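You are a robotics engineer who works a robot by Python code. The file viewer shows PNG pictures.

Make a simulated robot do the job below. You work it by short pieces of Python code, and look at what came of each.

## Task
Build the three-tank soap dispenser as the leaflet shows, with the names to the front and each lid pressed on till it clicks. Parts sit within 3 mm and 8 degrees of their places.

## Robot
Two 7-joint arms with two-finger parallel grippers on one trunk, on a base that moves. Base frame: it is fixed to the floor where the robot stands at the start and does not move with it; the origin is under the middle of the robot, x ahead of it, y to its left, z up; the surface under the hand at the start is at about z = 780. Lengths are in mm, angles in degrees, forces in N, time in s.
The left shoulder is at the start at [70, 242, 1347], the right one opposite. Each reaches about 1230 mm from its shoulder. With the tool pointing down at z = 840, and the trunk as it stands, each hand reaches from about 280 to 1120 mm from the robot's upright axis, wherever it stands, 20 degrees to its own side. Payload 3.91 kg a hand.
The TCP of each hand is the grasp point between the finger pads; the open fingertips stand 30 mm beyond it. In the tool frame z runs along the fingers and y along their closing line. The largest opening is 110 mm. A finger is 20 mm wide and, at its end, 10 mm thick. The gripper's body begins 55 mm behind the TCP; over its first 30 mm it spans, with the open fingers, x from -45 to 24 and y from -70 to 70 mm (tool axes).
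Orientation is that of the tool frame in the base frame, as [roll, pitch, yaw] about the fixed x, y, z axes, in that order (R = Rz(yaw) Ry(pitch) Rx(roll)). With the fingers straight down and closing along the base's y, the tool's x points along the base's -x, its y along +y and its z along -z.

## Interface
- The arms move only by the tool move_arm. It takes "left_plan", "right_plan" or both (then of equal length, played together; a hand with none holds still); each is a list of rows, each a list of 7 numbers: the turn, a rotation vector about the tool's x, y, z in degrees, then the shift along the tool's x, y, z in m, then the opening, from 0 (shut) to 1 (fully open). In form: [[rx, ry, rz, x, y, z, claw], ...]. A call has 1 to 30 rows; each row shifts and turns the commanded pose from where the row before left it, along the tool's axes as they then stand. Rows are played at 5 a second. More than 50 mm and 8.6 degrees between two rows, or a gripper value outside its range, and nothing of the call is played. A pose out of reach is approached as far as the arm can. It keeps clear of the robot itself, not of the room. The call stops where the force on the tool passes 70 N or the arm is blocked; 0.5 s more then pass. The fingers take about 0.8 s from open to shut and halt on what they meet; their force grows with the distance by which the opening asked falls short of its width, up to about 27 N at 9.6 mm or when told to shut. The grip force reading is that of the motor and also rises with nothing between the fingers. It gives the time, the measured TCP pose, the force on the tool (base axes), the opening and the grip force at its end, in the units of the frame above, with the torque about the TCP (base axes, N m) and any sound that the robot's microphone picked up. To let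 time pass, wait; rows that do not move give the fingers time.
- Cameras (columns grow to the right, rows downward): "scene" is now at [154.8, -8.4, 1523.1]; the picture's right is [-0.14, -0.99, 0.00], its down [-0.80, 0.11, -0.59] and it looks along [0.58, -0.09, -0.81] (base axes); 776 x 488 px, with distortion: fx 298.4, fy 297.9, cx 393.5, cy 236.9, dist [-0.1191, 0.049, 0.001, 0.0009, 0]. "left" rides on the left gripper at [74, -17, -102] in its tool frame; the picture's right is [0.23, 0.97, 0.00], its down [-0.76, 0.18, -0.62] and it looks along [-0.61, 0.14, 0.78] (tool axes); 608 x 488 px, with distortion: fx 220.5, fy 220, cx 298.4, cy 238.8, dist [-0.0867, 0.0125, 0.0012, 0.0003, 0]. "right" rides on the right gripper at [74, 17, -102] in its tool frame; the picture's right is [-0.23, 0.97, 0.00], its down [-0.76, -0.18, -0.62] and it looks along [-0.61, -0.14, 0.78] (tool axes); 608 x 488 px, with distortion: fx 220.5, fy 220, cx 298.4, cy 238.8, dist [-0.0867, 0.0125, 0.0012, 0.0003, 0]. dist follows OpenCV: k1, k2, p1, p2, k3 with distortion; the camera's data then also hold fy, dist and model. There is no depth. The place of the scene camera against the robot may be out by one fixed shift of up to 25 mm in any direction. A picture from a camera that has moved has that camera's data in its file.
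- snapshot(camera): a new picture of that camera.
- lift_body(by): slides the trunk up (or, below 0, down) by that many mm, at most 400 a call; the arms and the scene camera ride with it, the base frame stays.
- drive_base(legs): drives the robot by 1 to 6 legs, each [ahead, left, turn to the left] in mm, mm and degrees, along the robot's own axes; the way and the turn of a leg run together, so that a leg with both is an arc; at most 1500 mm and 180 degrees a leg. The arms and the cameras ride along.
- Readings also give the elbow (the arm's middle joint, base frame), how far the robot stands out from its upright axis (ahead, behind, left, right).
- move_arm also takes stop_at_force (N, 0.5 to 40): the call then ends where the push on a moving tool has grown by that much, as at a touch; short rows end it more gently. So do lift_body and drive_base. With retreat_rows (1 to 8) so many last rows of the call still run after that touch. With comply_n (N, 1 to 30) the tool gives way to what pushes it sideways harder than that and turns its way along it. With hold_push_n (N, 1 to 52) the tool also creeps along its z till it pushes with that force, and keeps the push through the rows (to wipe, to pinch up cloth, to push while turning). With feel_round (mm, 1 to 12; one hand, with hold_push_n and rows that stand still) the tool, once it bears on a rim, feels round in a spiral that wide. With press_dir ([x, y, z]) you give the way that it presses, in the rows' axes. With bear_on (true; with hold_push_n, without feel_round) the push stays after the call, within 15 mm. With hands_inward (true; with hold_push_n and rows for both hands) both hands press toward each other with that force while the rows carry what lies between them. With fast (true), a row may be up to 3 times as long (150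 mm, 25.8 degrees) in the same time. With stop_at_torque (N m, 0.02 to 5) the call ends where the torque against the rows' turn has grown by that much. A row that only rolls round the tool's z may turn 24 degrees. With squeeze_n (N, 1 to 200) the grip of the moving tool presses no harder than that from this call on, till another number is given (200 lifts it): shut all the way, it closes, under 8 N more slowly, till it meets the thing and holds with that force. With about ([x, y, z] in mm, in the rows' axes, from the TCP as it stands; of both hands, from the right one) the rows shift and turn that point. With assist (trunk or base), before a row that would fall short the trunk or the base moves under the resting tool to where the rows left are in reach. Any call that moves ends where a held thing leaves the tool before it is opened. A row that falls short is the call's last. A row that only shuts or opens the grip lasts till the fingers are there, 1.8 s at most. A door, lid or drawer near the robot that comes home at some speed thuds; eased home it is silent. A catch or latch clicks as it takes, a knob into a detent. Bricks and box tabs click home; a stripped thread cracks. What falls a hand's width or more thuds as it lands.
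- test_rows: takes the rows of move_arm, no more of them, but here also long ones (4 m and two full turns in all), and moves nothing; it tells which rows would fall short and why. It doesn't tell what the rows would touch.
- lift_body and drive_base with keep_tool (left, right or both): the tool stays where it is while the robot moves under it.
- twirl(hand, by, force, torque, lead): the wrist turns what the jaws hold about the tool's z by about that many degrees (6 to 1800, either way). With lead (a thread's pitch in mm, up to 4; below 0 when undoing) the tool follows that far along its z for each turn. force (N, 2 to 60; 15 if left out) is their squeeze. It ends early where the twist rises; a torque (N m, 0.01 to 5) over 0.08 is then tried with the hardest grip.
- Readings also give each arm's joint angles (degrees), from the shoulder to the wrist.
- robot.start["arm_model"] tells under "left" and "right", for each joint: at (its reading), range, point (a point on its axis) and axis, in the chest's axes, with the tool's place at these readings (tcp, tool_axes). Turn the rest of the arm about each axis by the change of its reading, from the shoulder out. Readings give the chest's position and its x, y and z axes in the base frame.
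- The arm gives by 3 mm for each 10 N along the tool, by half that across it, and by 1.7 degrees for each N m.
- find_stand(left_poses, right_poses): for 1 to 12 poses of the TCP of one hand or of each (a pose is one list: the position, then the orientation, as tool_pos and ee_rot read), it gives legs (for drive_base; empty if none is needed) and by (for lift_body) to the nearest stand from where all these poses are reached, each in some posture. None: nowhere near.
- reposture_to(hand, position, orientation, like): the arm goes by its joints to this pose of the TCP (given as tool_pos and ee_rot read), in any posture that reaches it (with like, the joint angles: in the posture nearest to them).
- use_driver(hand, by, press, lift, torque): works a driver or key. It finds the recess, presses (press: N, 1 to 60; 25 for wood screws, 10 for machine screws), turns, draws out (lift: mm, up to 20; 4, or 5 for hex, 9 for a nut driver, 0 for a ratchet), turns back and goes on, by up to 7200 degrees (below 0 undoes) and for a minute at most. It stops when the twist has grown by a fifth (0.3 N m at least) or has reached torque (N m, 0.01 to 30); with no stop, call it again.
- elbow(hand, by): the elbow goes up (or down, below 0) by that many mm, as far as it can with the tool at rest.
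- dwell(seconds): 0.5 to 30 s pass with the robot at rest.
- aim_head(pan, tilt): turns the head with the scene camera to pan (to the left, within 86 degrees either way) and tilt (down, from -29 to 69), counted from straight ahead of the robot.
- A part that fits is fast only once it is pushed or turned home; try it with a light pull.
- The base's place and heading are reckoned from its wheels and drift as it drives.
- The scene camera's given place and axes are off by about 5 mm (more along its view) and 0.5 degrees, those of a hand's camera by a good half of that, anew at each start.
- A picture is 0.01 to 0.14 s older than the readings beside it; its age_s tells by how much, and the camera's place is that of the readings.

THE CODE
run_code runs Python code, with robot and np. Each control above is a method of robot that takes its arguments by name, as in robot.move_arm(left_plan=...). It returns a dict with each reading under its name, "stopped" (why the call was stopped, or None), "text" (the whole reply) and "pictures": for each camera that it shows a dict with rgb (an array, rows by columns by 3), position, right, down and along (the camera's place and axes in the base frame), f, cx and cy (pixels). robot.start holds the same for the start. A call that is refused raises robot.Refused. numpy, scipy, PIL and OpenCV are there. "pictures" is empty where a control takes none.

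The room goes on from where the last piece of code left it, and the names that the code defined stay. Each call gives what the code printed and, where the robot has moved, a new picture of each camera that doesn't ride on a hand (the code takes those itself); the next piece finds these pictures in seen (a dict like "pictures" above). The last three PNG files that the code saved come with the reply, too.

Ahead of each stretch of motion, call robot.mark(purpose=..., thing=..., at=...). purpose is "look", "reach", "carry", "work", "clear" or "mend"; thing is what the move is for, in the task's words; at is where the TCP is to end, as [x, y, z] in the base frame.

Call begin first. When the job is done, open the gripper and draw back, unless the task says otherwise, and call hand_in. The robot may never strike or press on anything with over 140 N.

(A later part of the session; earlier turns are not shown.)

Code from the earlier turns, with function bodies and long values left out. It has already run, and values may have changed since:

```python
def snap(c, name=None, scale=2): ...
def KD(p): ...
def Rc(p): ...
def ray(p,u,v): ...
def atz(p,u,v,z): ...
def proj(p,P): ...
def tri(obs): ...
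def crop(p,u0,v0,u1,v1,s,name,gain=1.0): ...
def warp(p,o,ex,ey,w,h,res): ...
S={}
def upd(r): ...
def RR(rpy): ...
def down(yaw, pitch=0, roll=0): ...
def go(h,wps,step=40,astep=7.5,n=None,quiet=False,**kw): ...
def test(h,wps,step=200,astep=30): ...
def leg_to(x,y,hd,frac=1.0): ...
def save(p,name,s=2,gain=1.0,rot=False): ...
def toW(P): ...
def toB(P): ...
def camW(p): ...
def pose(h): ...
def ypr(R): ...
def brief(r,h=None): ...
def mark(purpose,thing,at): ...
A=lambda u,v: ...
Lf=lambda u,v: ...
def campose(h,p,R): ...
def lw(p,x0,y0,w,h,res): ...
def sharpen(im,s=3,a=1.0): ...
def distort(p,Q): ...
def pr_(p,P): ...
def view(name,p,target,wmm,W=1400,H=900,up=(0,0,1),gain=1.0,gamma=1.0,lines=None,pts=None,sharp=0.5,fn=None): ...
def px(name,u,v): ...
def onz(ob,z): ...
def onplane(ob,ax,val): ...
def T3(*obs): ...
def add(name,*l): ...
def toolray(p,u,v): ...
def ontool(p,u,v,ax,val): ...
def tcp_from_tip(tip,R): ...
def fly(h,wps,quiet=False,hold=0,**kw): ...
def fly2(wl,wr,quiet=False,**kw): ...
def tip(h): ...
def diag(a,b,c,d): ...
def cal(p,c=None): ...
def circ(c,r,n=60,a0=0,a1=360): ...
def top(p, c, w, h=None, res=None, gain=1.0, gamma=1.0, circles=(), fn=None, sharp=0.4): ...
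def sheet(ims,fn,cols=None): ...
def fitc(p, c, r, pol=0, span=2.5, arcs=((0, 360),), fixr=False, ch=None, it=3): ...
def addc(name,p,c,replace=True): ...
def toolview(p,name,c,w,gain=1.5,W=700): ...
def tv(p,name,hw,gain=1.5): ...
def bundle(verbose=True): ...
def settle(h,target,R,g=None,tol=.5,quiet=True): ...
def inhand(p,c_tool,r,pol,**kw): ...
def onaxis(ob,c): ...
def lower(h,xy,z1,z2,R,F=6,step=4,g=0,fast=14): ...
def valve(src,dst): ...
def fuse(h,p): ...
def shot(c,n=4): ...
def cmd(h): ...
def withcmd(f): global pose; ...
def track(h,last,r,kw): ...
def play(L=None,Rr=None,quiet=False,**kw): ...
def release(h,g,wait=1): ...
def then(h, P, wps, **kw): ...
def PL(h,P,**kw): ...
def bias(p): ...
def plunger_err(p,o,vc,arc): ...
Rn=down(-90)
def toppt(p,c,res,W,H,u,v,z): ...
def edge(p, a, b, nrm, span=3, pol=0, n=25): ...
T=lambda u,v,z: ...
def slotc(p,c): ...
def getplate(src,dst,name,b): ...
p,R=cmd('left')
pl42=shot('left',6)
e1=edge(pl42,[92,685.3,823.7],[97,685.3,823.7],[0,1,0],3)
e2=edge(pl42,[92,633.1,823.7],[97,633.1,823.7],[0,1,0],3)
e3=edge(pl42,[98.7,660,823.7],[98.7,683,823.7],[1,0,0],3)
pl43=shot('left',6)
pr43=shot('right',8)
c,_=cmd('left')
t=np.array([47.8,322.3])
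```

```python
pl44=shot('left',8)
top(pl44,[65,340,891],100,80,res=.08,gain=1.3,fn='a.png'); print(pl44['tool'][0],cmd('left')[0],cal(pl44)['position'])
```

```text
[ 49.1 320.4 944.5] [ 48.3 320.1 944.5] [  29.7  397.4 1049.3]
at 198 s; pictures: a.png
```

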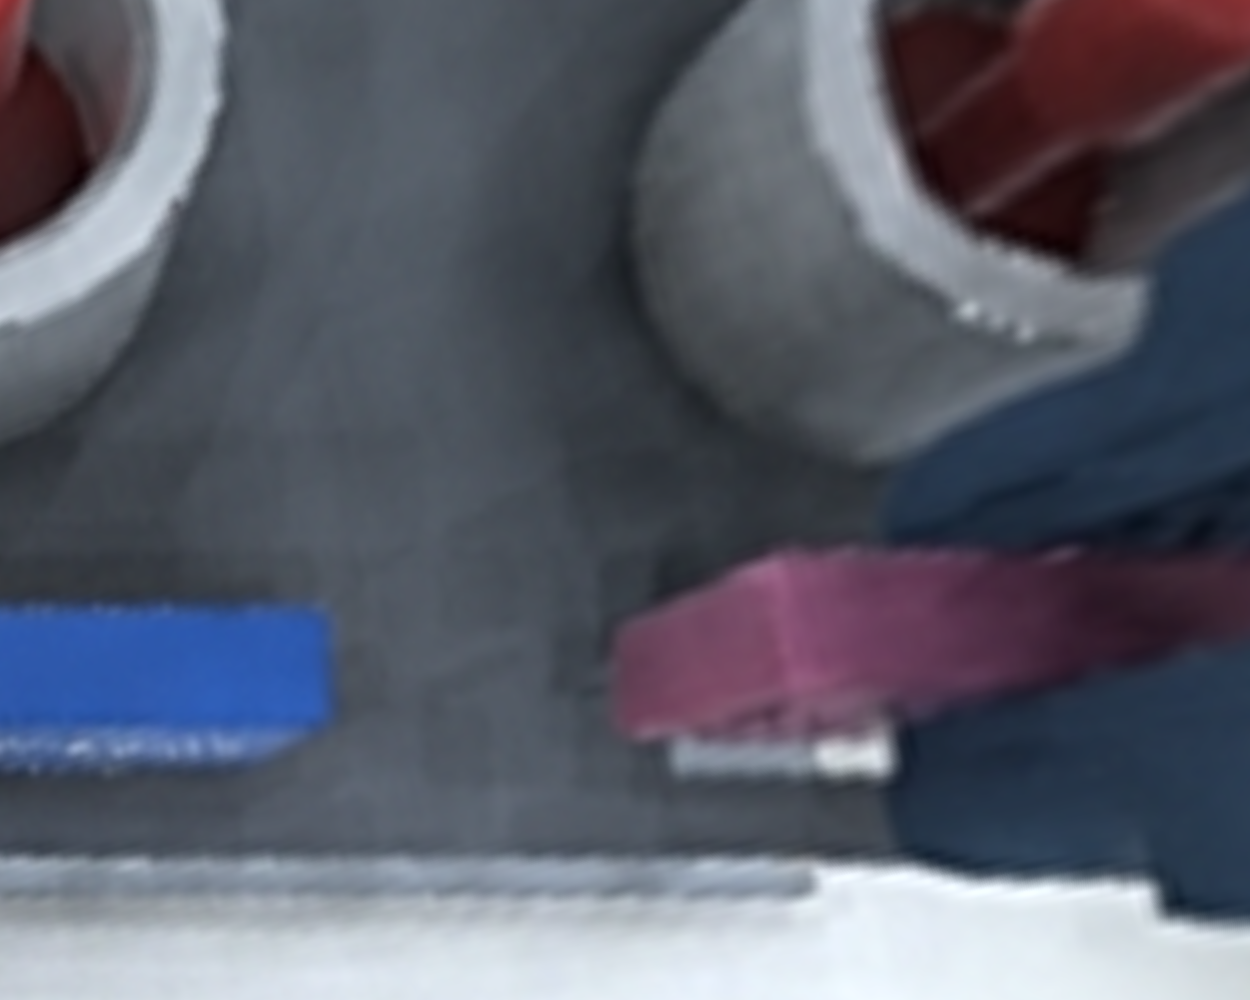

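```python
c,_=cmd('left')
t=np.array([c[0]-1.5,c[1]+.9])
r=go('left',[([*t,c[2]+.3],Rn,0,2),([*t,c[2]-4],Rn,0,1.8),([*t,c[2]-17],Rn,0,3.5)],stop_at_force=10)
```

```text
left W [ 47.1 322.7 930.8] ypr [-89.8   0.1  -0. ] F [ 0.4 -0.9  6.6] T [0.08, -0.03, -0.02] w 6.7 gf 21.1 q [ 58  19 -98 107  55 -82   2] elb [  24.  818. 1208.]
t 200.2 stopped: None
at 200 s; pictures: scene
```

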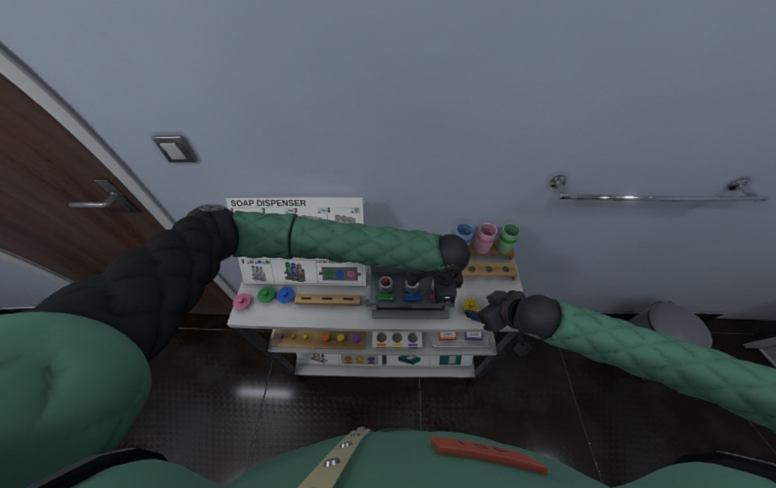

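```python
p,R=cmd('left')
mark('clear','name plate LOTION',p+[0,0,35])
PL('left',then('left',release('left',.15),[([p[0],p[1],960],Rn,.16,20)],ease=False),quiet=True)
RT=down(0,10)
mark('reach','pink tank',tcp_from_tip([288,142,890],RT))
fly2([([45,380,985],down(-85,3),.2),([20,620,965],down(-45,38),.25)],[([150,160,985],down(10,18),.62),(tcp_from_tip([284,142,930],RT),RT,.62,30)],blend=40)
pr45=shot('right',8); pl45=shot('left',6)
for c0 in[(286.5,219.5,914),(286,142,914),(286,64,914)]: print(fitc(pr45,c0,26,+1,span=3),fitc(pr45,c0,29,0,span=2))
top(pr45,[286,142,914],240,100,res=.17,gain=1.4,fn='a.png',circles=[([286,142,914],29),([286,64,914],29),([286.5,219.5,914],29)])
save(pl45,'left.png',2,1,True)
```

```text
left W [ 18.5 620.4 965.6] ypr [-45.1  38.1  -0. ] F [-0.4  0.6  0.7] T [-0.01, 0.02, -0.01] w 27.3 gf 0.1 q [ 35  63 -82 130  21 -42  38] elb [-253. 1141. 1272.]
right W [279.5 143.3 960.6] ypr [ 0.3 10.1 -0. ] F [-0.1 -0.2  0.8] T [-0.03, -0.01, 0.0] w 68.6 gf 0.0 q [ 33  44 -48  99  46 -84  40] elb [-162. -160. 1163.]
t 206.2 stopped: None
(array([287.6, 219.7, 914. ]), 25.56, 0.2, 73) (array([286.4, 218.9, 914. ]), 26.79, 0.25, 83)
(array([287.5, 142. , 914. ]), 25.64, 0.11, 90) (array([288.2, 141.8, 914. ]), 28.83, 0.15, 84)
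(array([287.1,  64.5, 914. ]), 25.59, 0.14, 65) (array([288.1,  64.5, 914. ]), 29.19, 0.2, 68)
at 206 s; pictures: scene, a.png, left.png
```

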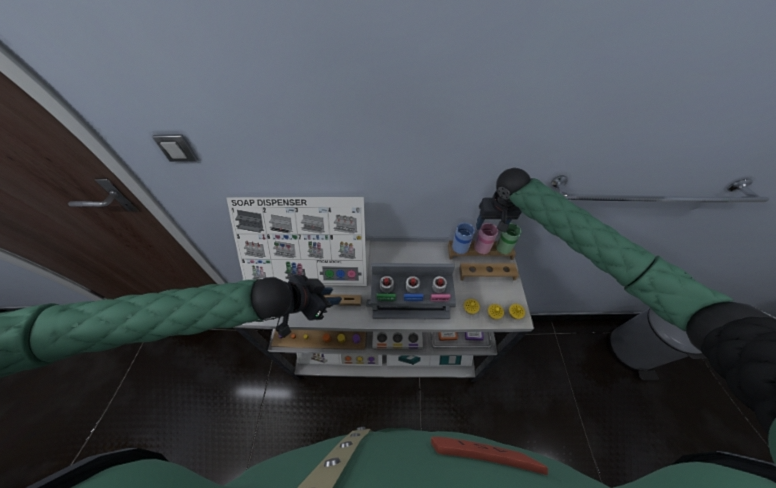

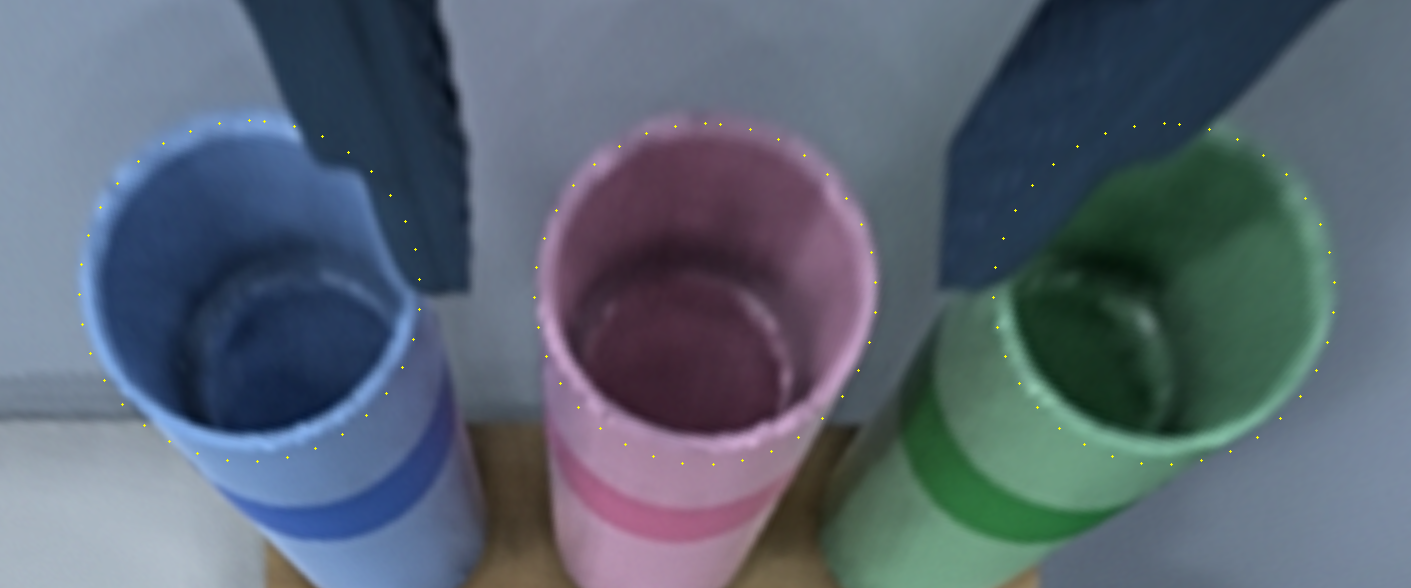

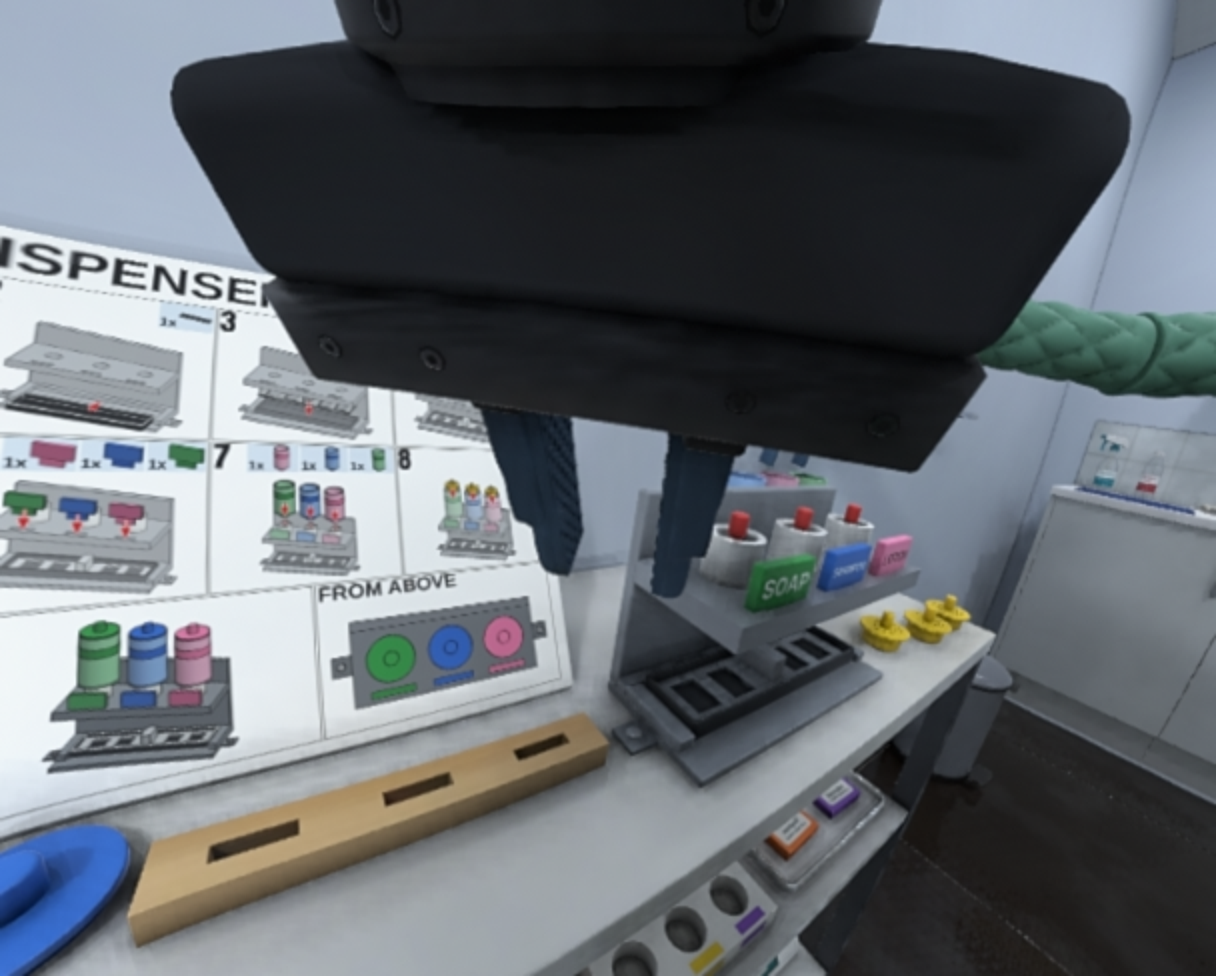

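```python
def gettank(src,b):
    fly('right',[(tcp_from_tip([src[0]+1.5,src[1],918],RT)+b*.5,RT,.6,20),(tcp_from_tip([src[0]+1.5,src[1],890],RT)+b*.5,RT,.6,12)],blend=5)
    go('right',[(None,None,0)],n=1,squeeze_n=200)
    q=shot('right',4); o=np.array([*src,914])-q['tool'][0]; print('offset',o); o[1]=0
    return o,q
oT,pr46=gettank((287.7,142),bias(pr45))
mark('carry','pink tank',np.array([88,321.5,1026])-oT)
c,_=cmd('right')
fly('right',[(c+[0,0,45],RT,0,15),(np.array([205,150,1030])-oT,RT,0,35),(np.array([185,290,1085])-oT,RT,0,35),(np.array([95,321.5,1088])-oT,RT,0,30),(np.array([88,321.5,1072])-oT,RT,0,15)],blend=30)
pr47=shot('right',6); pl47=shot('left',10); save(pr47,'right.png',2,1.4,True)
view('l47',pl47,[88,321.5,940],110,1000,900,gain=1.2)
```

```text
right W [282.7 142.2 919.8] ypr [ 0.1 10.  -0.1] F [ 0.3 -0.6 -0.2] T [-0.02, 0.03, -0.03] w 65.7 gf 0.1 q [ 32  42 -49  95  44 -81  39] elb [-166. -150. 1151.]
t 207.5 stopped: None
right W [283.9 141.3 920.3] ypr [ 0.1  9.9 -0.2] F [-0.6 -0.2  2.3] T [0.01, -0.01, 0.01] w 56.9 gf 27.1 q [ 32  42 -49  95  44 -81  39] elb [-165. -153. 1147.]
t 208.8 stopped: None
offset [ 4.4  0.8 -6.6]
right W [  82.6  322.4 1079.7] ypr [ 0.1  9.9 -0.2] F [-1.  -0.5 -0.1] T [-0.01, 0.01, 0.01] w 56.9 gf 27.1 q [  35   40  -57  128   43 -104   68] elb [-140. -131. 1146.]
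t 212.1 stopped: None
at 212 s; pictures: scene, right.png, l47.png
```

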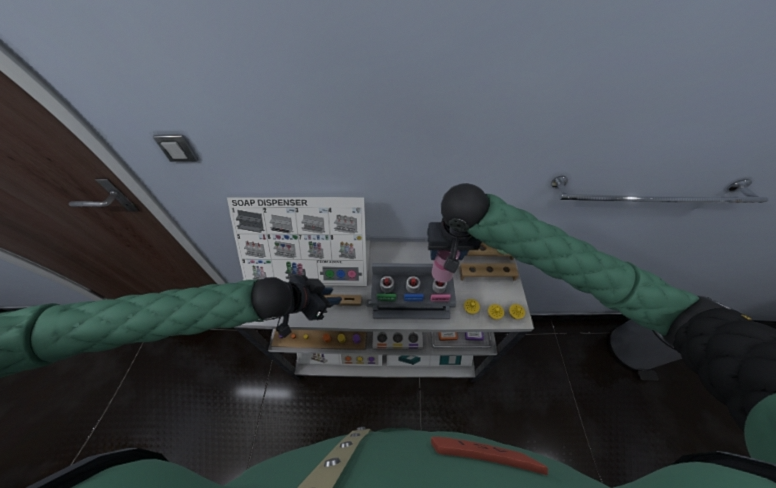

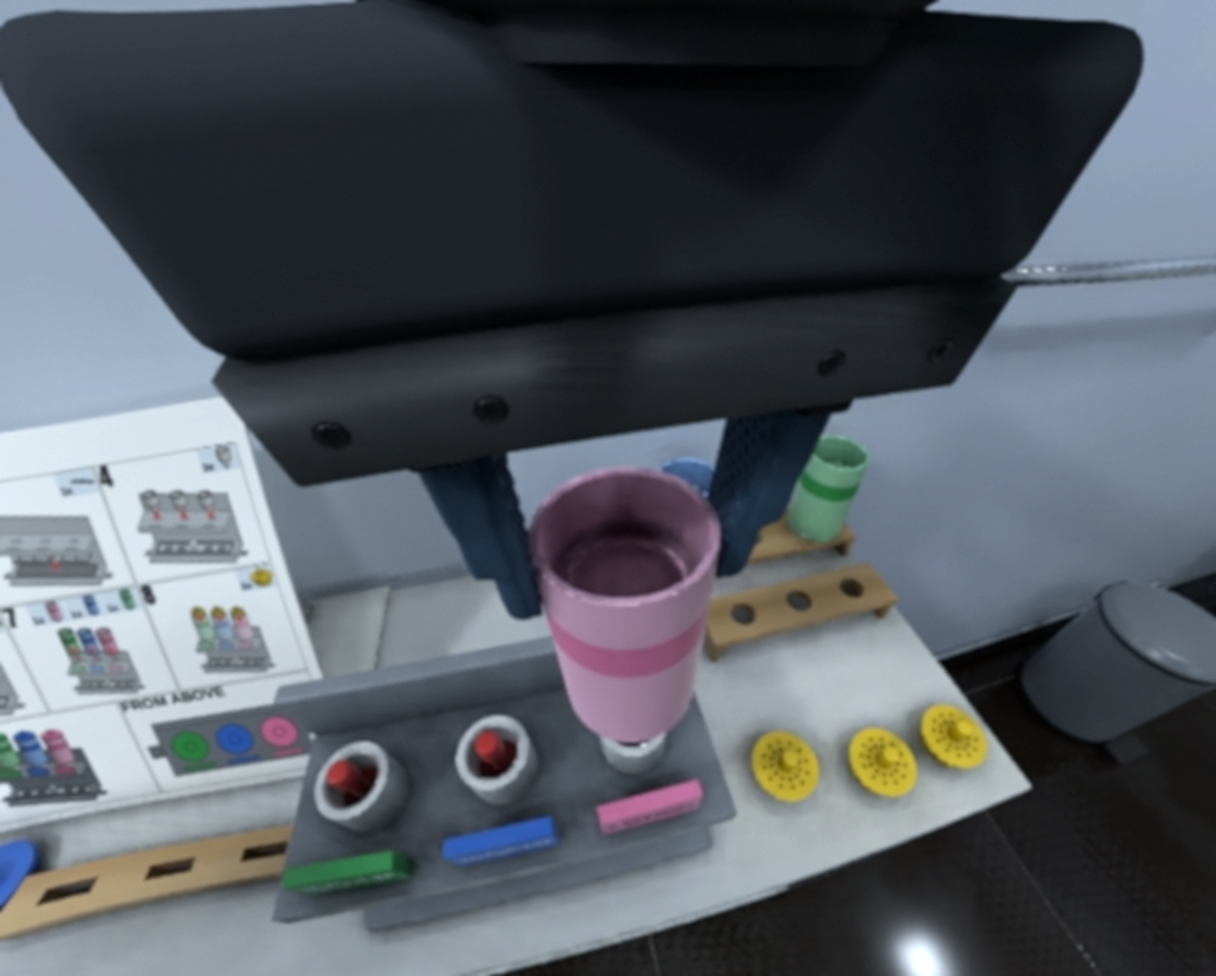

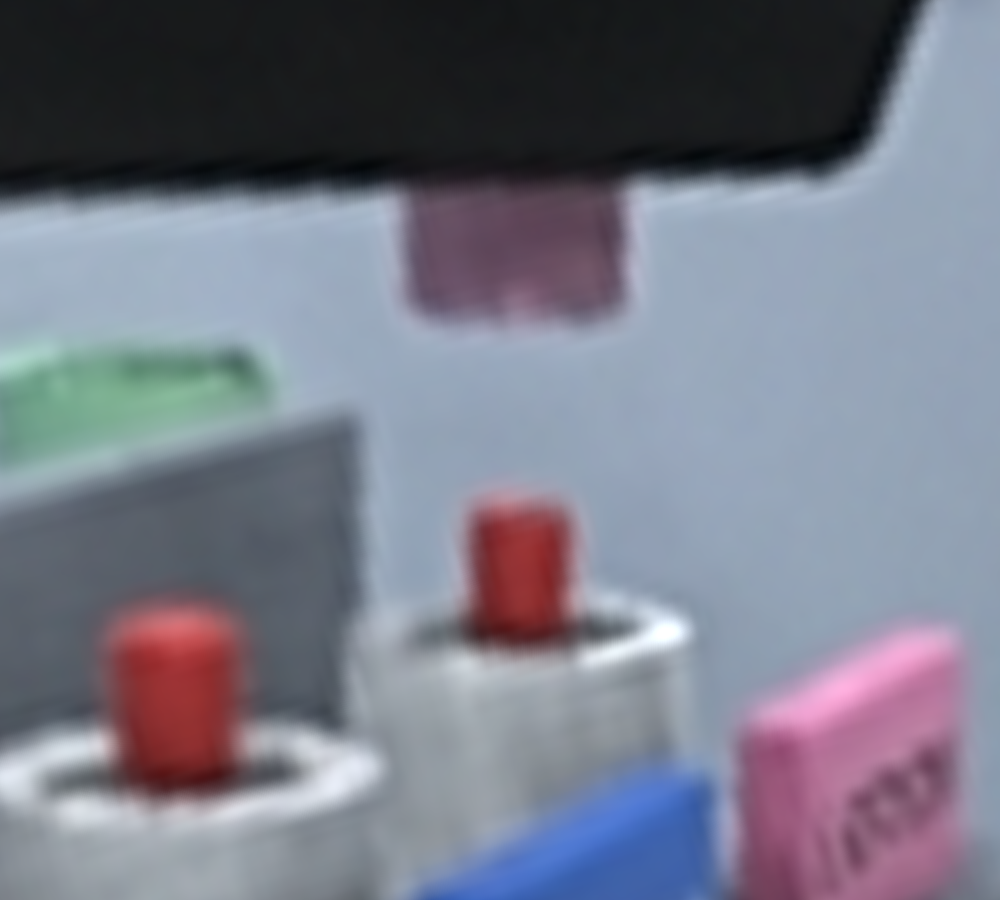

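```python
def tankerr(p,o,vy,Ls=(103,)):
    tp=p['tool'][0]; c=tp+o
    fr=fitc(p,c,25.6,+1,arcs=((0,360),)); print('rim',fr)
    for L in Ls:
        fb=fitc(p,c-[0,0,L],28.5,0,arcs=((115,245),),fixr=True,span=3); print('bottom',L,fb)
    fv=fitc(p,[88,vy,892],19,-1,arcs=((115,245),),fixr=True); print('valve foot',fv)
    return fr,fb,fv
fr,fb,fv=tankerr(pr47,oT,321.5,(100,103,106)); print(pr47['tool'][0])
print(fitc(pr47,[88,396.5,920.5],19,-1),fitc(pr47,[88,471,920.5],19,-1))
top(pr47,[88,321.5,920.5],100,res=.12,gain=1.4,fn='a.png',circles=[(fb[0],28.5),(fv[0],19),([fv[0][0],fv[0][1],920.5],19),(fr[0],25.6)])
```

```text
rim (array([  85.8,  324. , 1073.2]), 25.41, 0.17, 85)
bottom 100 (array([ 86.3, 323.1, 973.2]), 28.5, 0.2, 33)
bottom 103 (array([ 87.1, 322.9, 970.2]), 28.5, 0.25, 32)
bottom 106 (array([ 87.8, 322.6, 967.2]), 28.5, 0.27, 33)
valve foot (array([ 87.9, 322.5, 892. ]), 19.0, 0.2, 33)
[  82.6  322.3 1079.7]
(array([ 88.1, 398.1, 920.5]), 19.2, 0.1, 90) (array([ 88.1, 472.1, 920.5]), 19.13, 0.1, 90)
at 212 s; pictures: a.png
```

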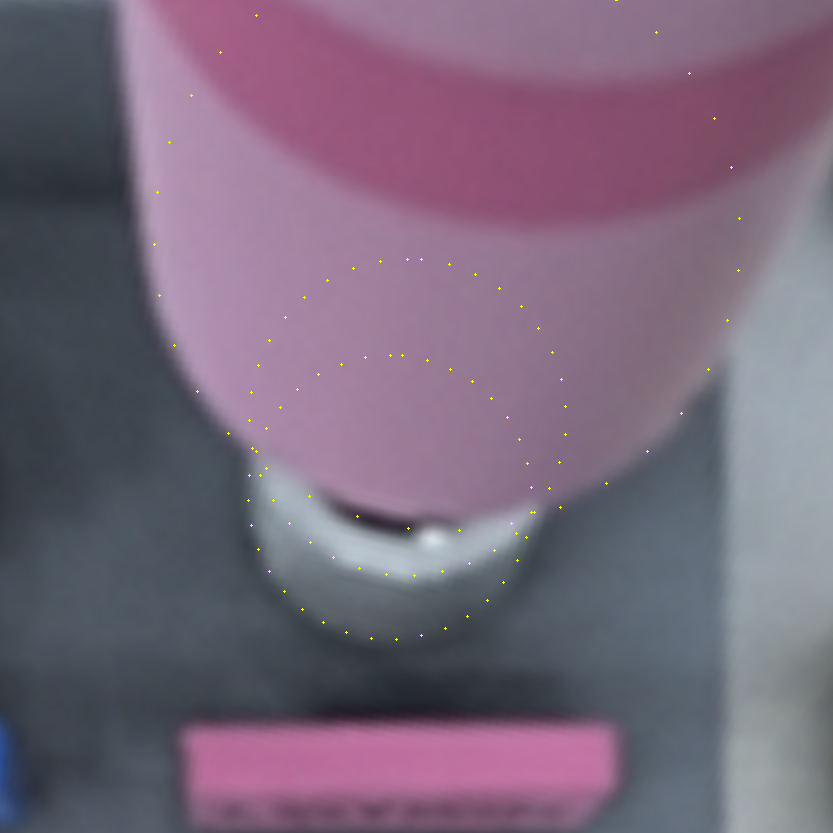

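```python
c,_=cmd('right'); t=c[:2]+[-.5,-.2]
r=lower('right',t,1053,1022,RT,F=10,step=3.5,fast=10)
pl48=shot('left',6); view('l48',pl48,[88,321.5,935],110,1000,800,gain=1.2)
```

```text
right W [  82.4  321.9 1028.4] ypr [ 0.3  9.8 -0. ] F [-0.1 -0.5  2.2] T [0.01, -0.0, 0.0] w 56.9 gf 27.0 q [ 32  40 -59 125  39 -99  67] elb [-160. -128. 1130.]
t 215.8 stopped: stopped in row 9 (right hand): the force on the tool changed by as much as was asked; the commanded pose now lies on the row's line, as far along as the tool got
  > stopped in row 9 (right hand): the force on the tool changed by as much as was asked; the commanded pose now lies on the row's line, as far along as the tool got
at 216 s; pictures: scene, l48.png
```

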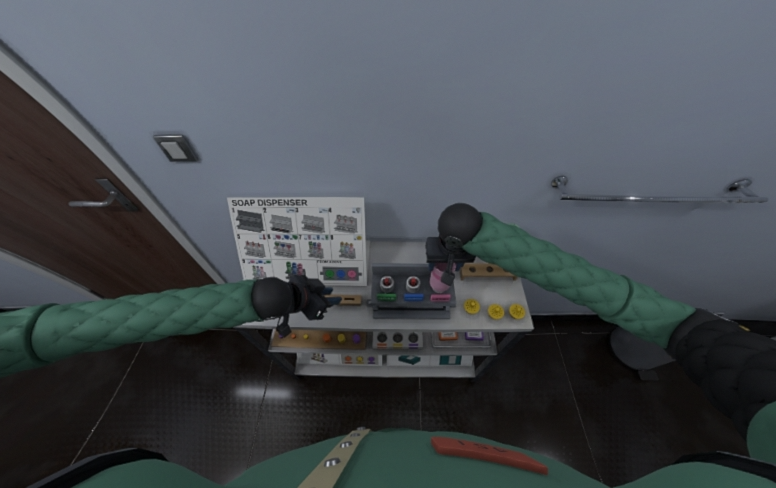

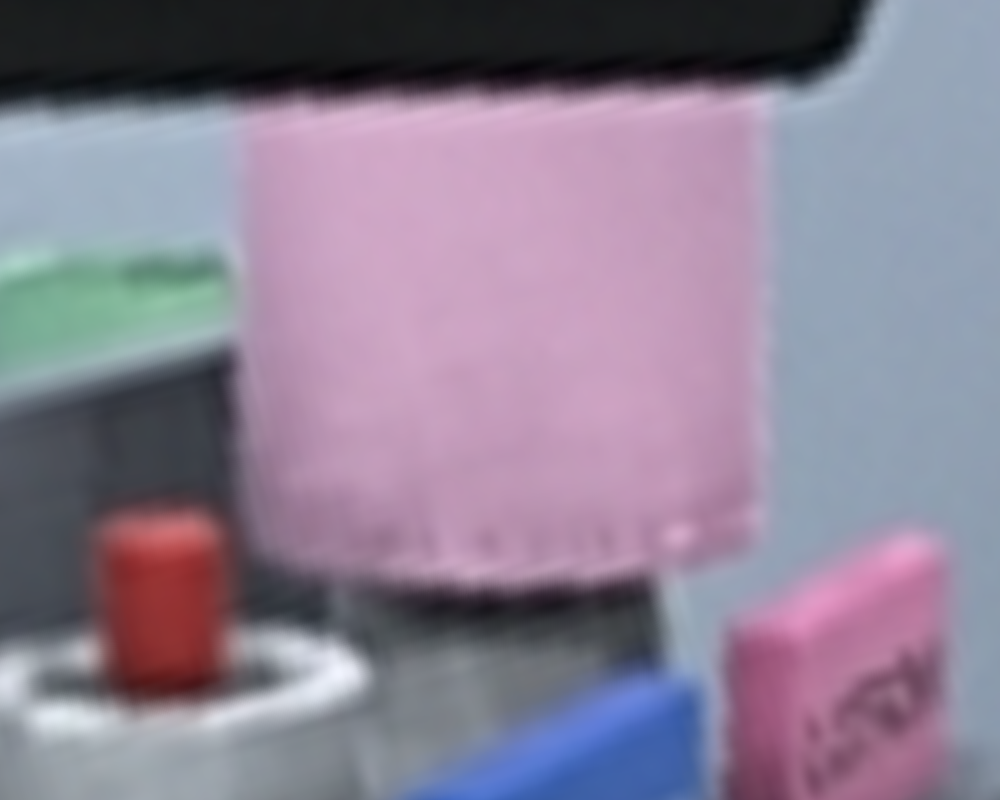

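```python
print(pose('right'), cmd('right'))
pl=shot('left',3); pr=shot('right',3); ps=shot('scene',3)
save(pl,'l.png',2,1.0,True); save(pr,'r.png',2,1.0,True); save(ps,'s.png',2,1.0,True)
```

```text
(array([  82.4,  321.9, 1028.4]), Rotation.from_matrix(array([[-1. , -0. ,  0.2],
                            [-0. ,  1. ,  0. ],
                            [-0.2, -0. , -1. ]]))) (array([  82.6,  321.7, 1028.4]), Rotation.from_matrix(array([[-1. , -0. ,  0.2],
                            [-0. ,  1. ,  0. ],
                            [-0.2, -0. , -1. ]])))
at 216 s; pictures: l.png, r.png, s.png
```

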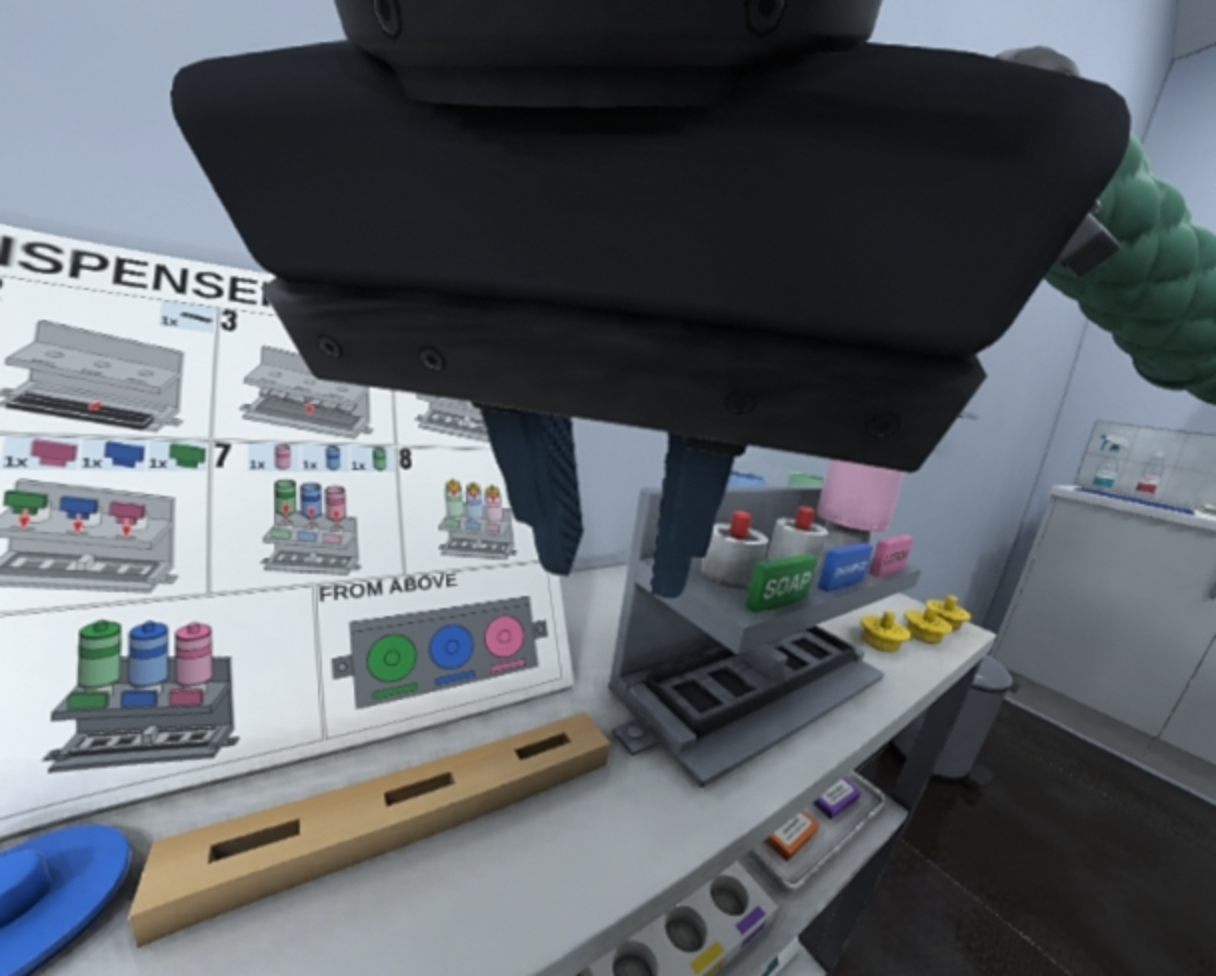

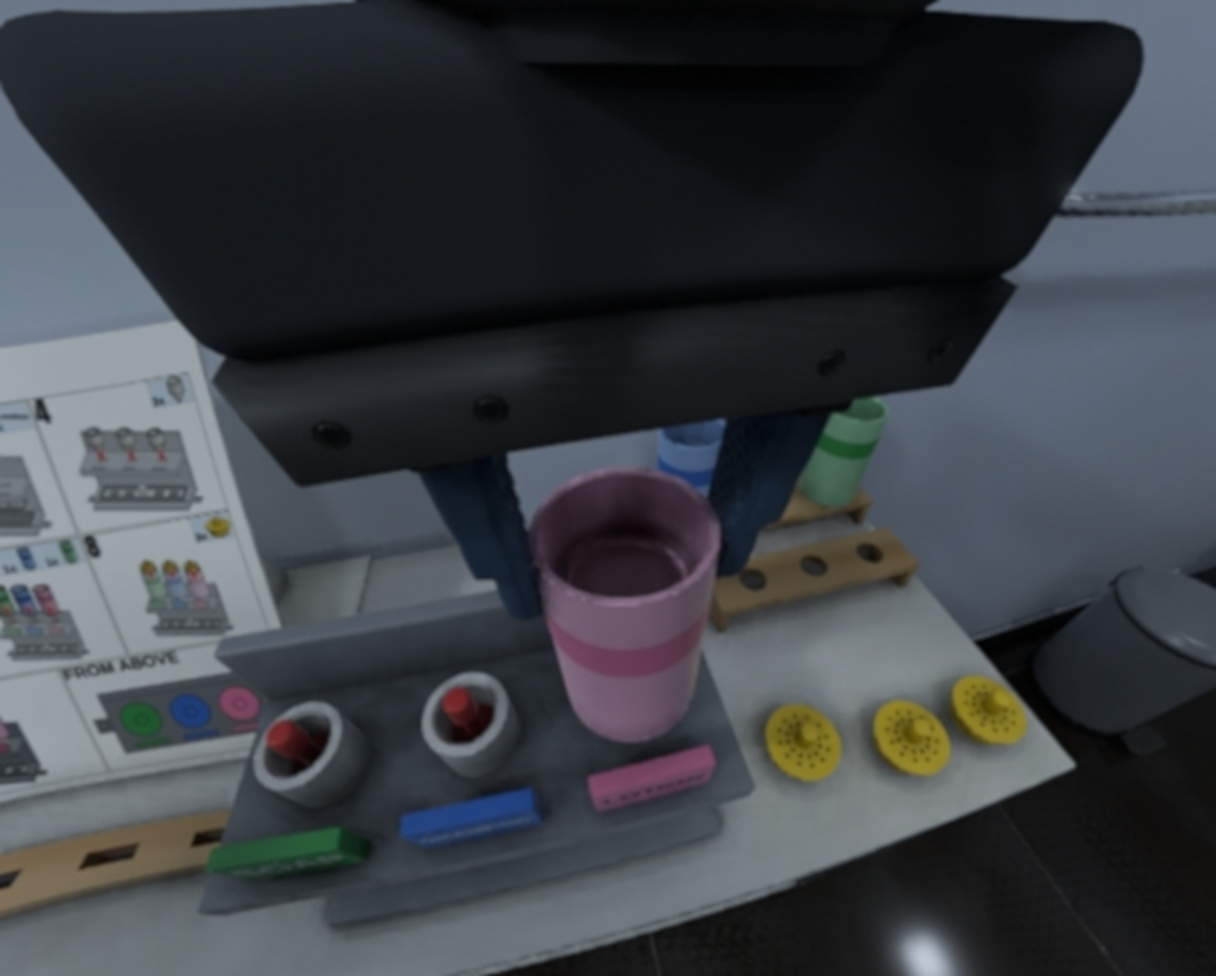

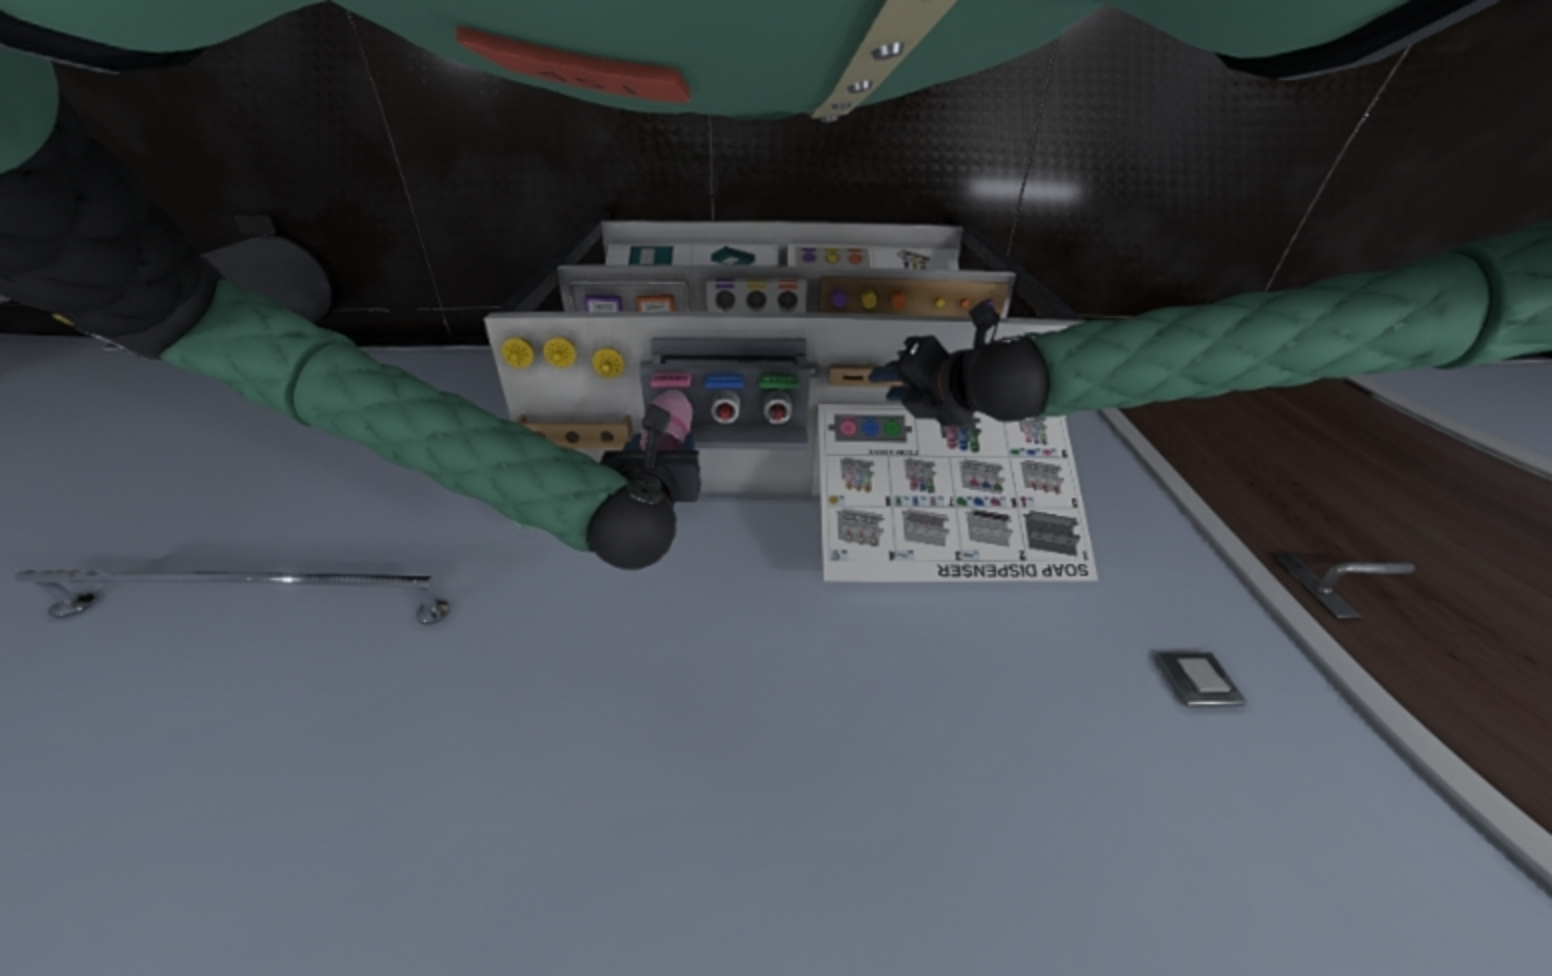

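```python
view('a',pl,[88,340,925],130,W=1200,H=800,gain=1.2)
print(oT)
```

```text
[ 4.4  0.  -6.6]
at 216 s; pictures: a.png
```

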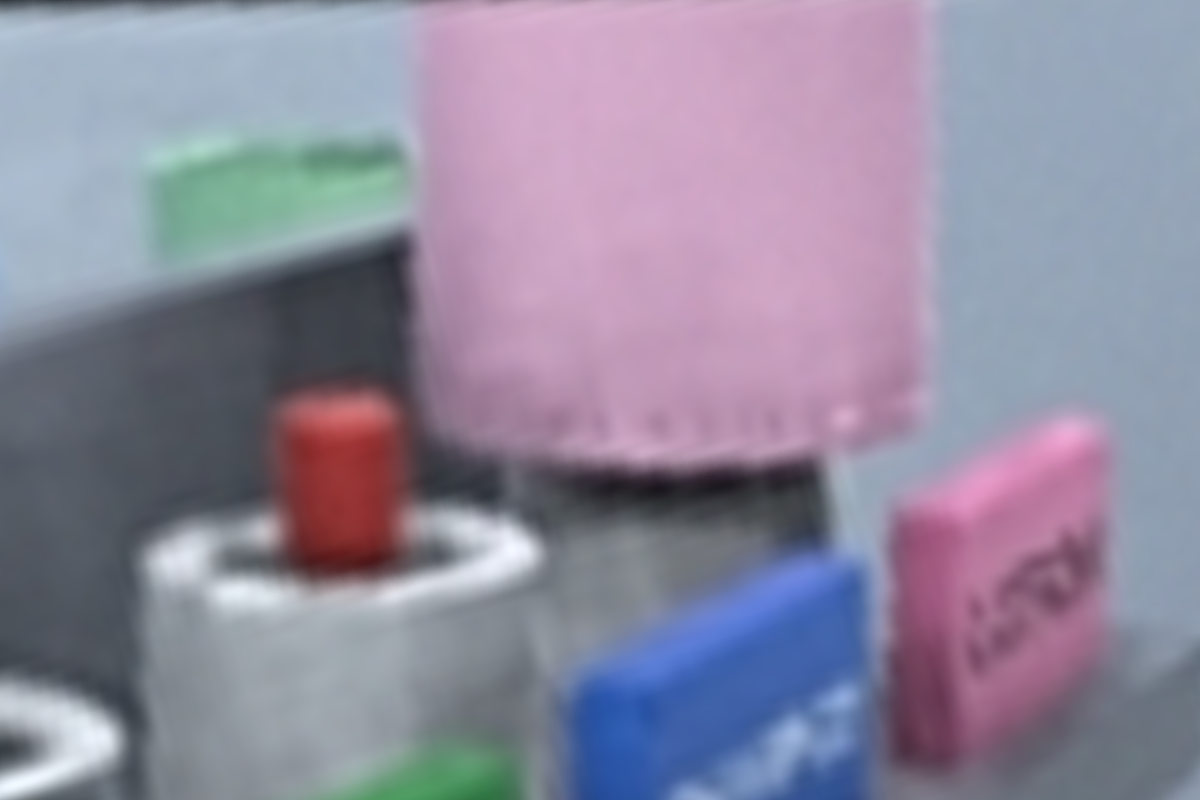

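```python
c,_=cmd('right')
pre=tcp_from_tip([287.7-3,219.7,930],RT)
mark('clear','pink tank',c+[0,0,40])
PL('right',then('right',release('right',.61),[(c+[0,0,38],RT,.61,20)],ease=False))
mark('reach','blue tank',pre)
fly('right',[([170,270,1066],RT,.62),(pre+[-5,0,45],RT,.62),(pre,RT,.62,20)],blend=30)
pr=shot('right',4); pl=shot('left',3)
print(bias(pr))
print(fitc(pr,[287.7,219.7,914],25.6,+1), fitc(pr,[287.7,219.7,914],28.5,0))
save(pr,'r.png',2,1.2,True)
view('a',pl,[88,340,925],130,W=1200,H=800,gain=1.2)
```

```text
right W [  83.1  321.2 1066.1] ypr [ 0.3  9.9 -0.1] F [-0.4  0.2 -0.8] T [-0.02, 0.01, 0.0] w 67.1 gf 0.0 q [  34   40  -57  128   42 -103   68] elb [-146. -128. 1140.]
t 217.5 stopped: None
right W [278.2 219.2 958.8] ypr [-0.2 10.   0.1] F [ 0.1 -0.4  0. ] T [0.0, 0.03, 0.0] w 67.1 gf 0.0 q [ 37  39 -55  99  44 -85  47] elb [-122. -127. 1157.]
t 219.7 stopped: None
[-0.1  0.8  0.5]
(array([286. , 219.6, 914. ]), 25.43, 0.11, 90) (array([286.9, 217.8, 914. ]), 27.05, 0.41, 83)
at 220 s; pictures: scene, r.png, a.png
```

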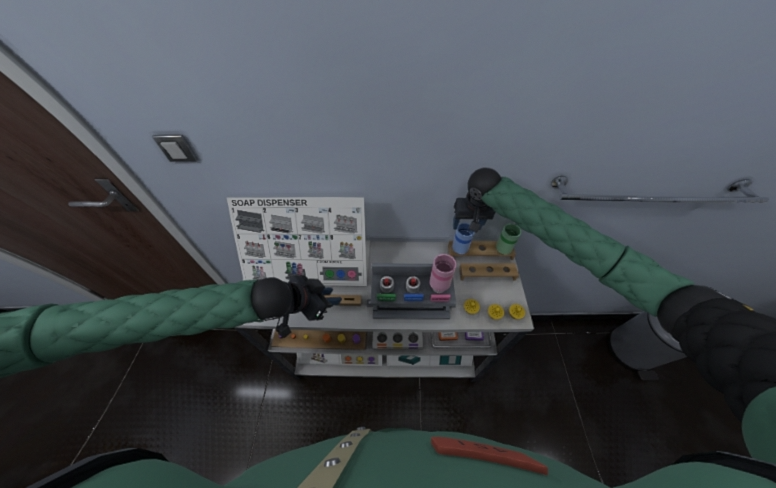

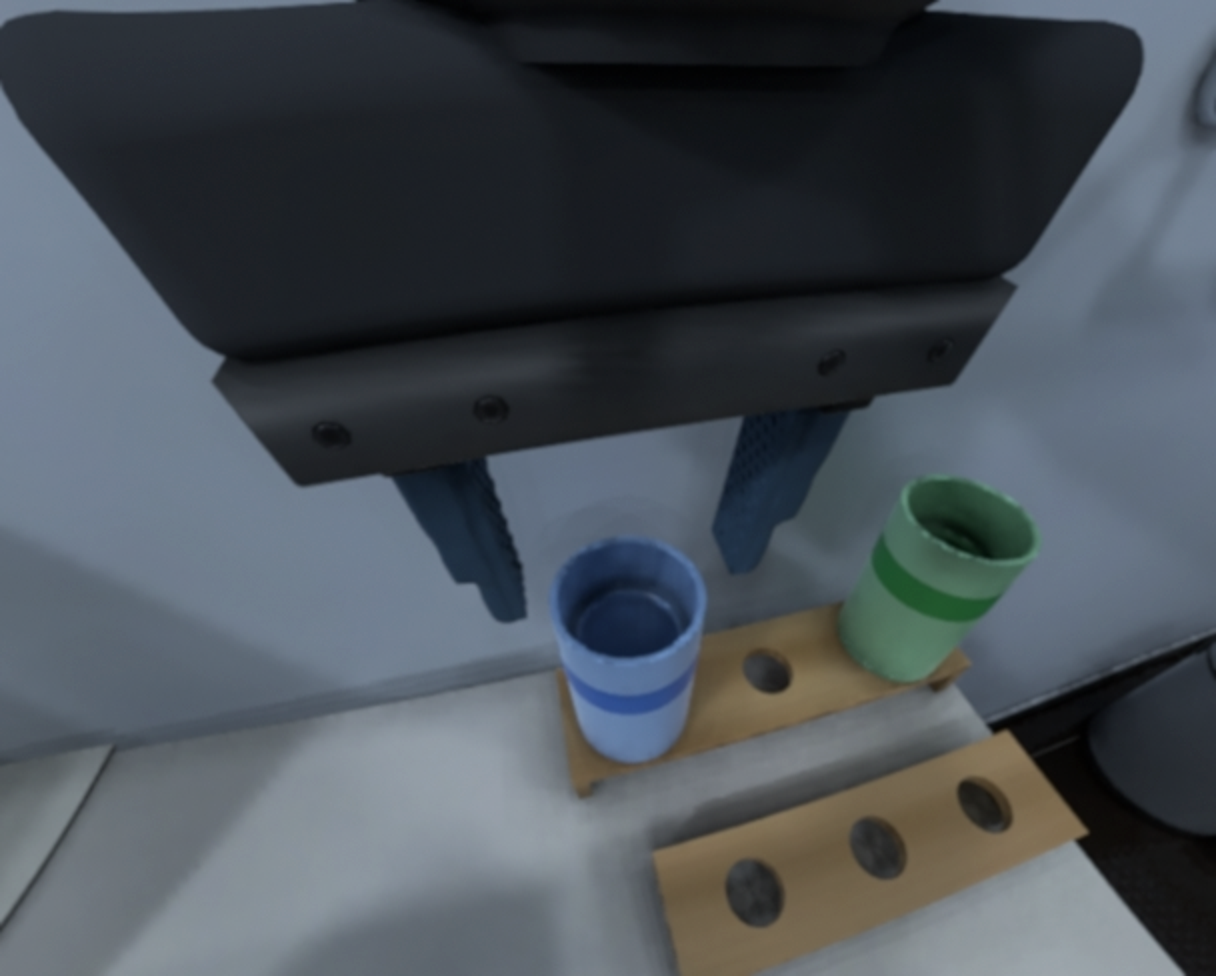

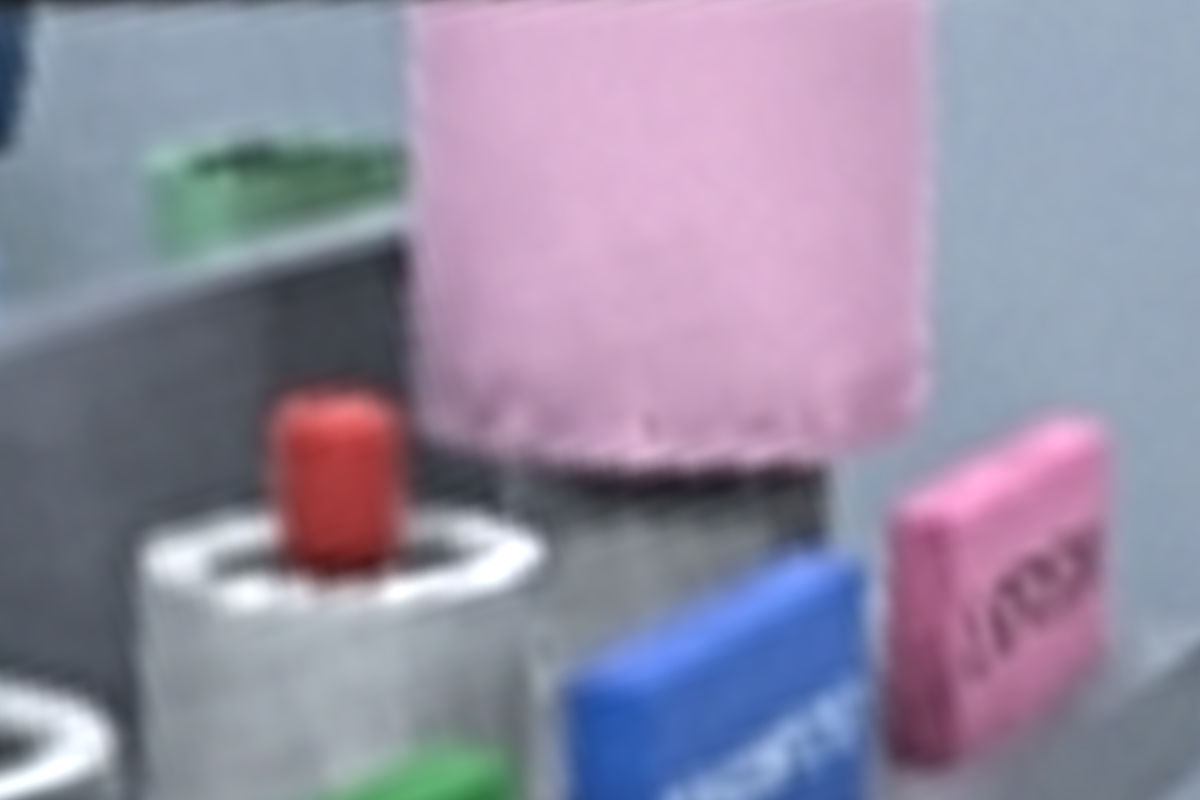

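```python
oT,q=gettank((286.9,219.6),bias(pr))
print(fitc(q,[286.9,219.6,914],25.6,+1))
print(S['right'] if isinstance(S,dict) and 'right' in S else '')
save(q,'r.png',2,1.2,True)
```

```text
right W [283.1 219.  920.1] ypr [-0.2 10.1  0.1] F [ 0.9 -0.2 -0.6] T [-0.02, -0.01, 0.0] w 67.1 gf 0.0 q [ 36  38 -55  95  43 -82  46] elb [-126. -116. 1145.]
t 221.0 stopped: None
right W [283.5 218.2 921.2] ypr [-0.2 10.  -0. ] F [ 0.2 -0.3  0.6] T [0.04, 0.0, 0.03] w 56.9 gf 27.2 q [ 36  38 -55  95  43 -82  46] elb [-126. -116. 1145.]
t 222.0 stopped: None
offset [ 3.1  0.8 -7.1]
(array([287.1, 220.3, 914. ]), 25.62, 0.27, 85)
at 222 s; pictures: scene, r.png
```

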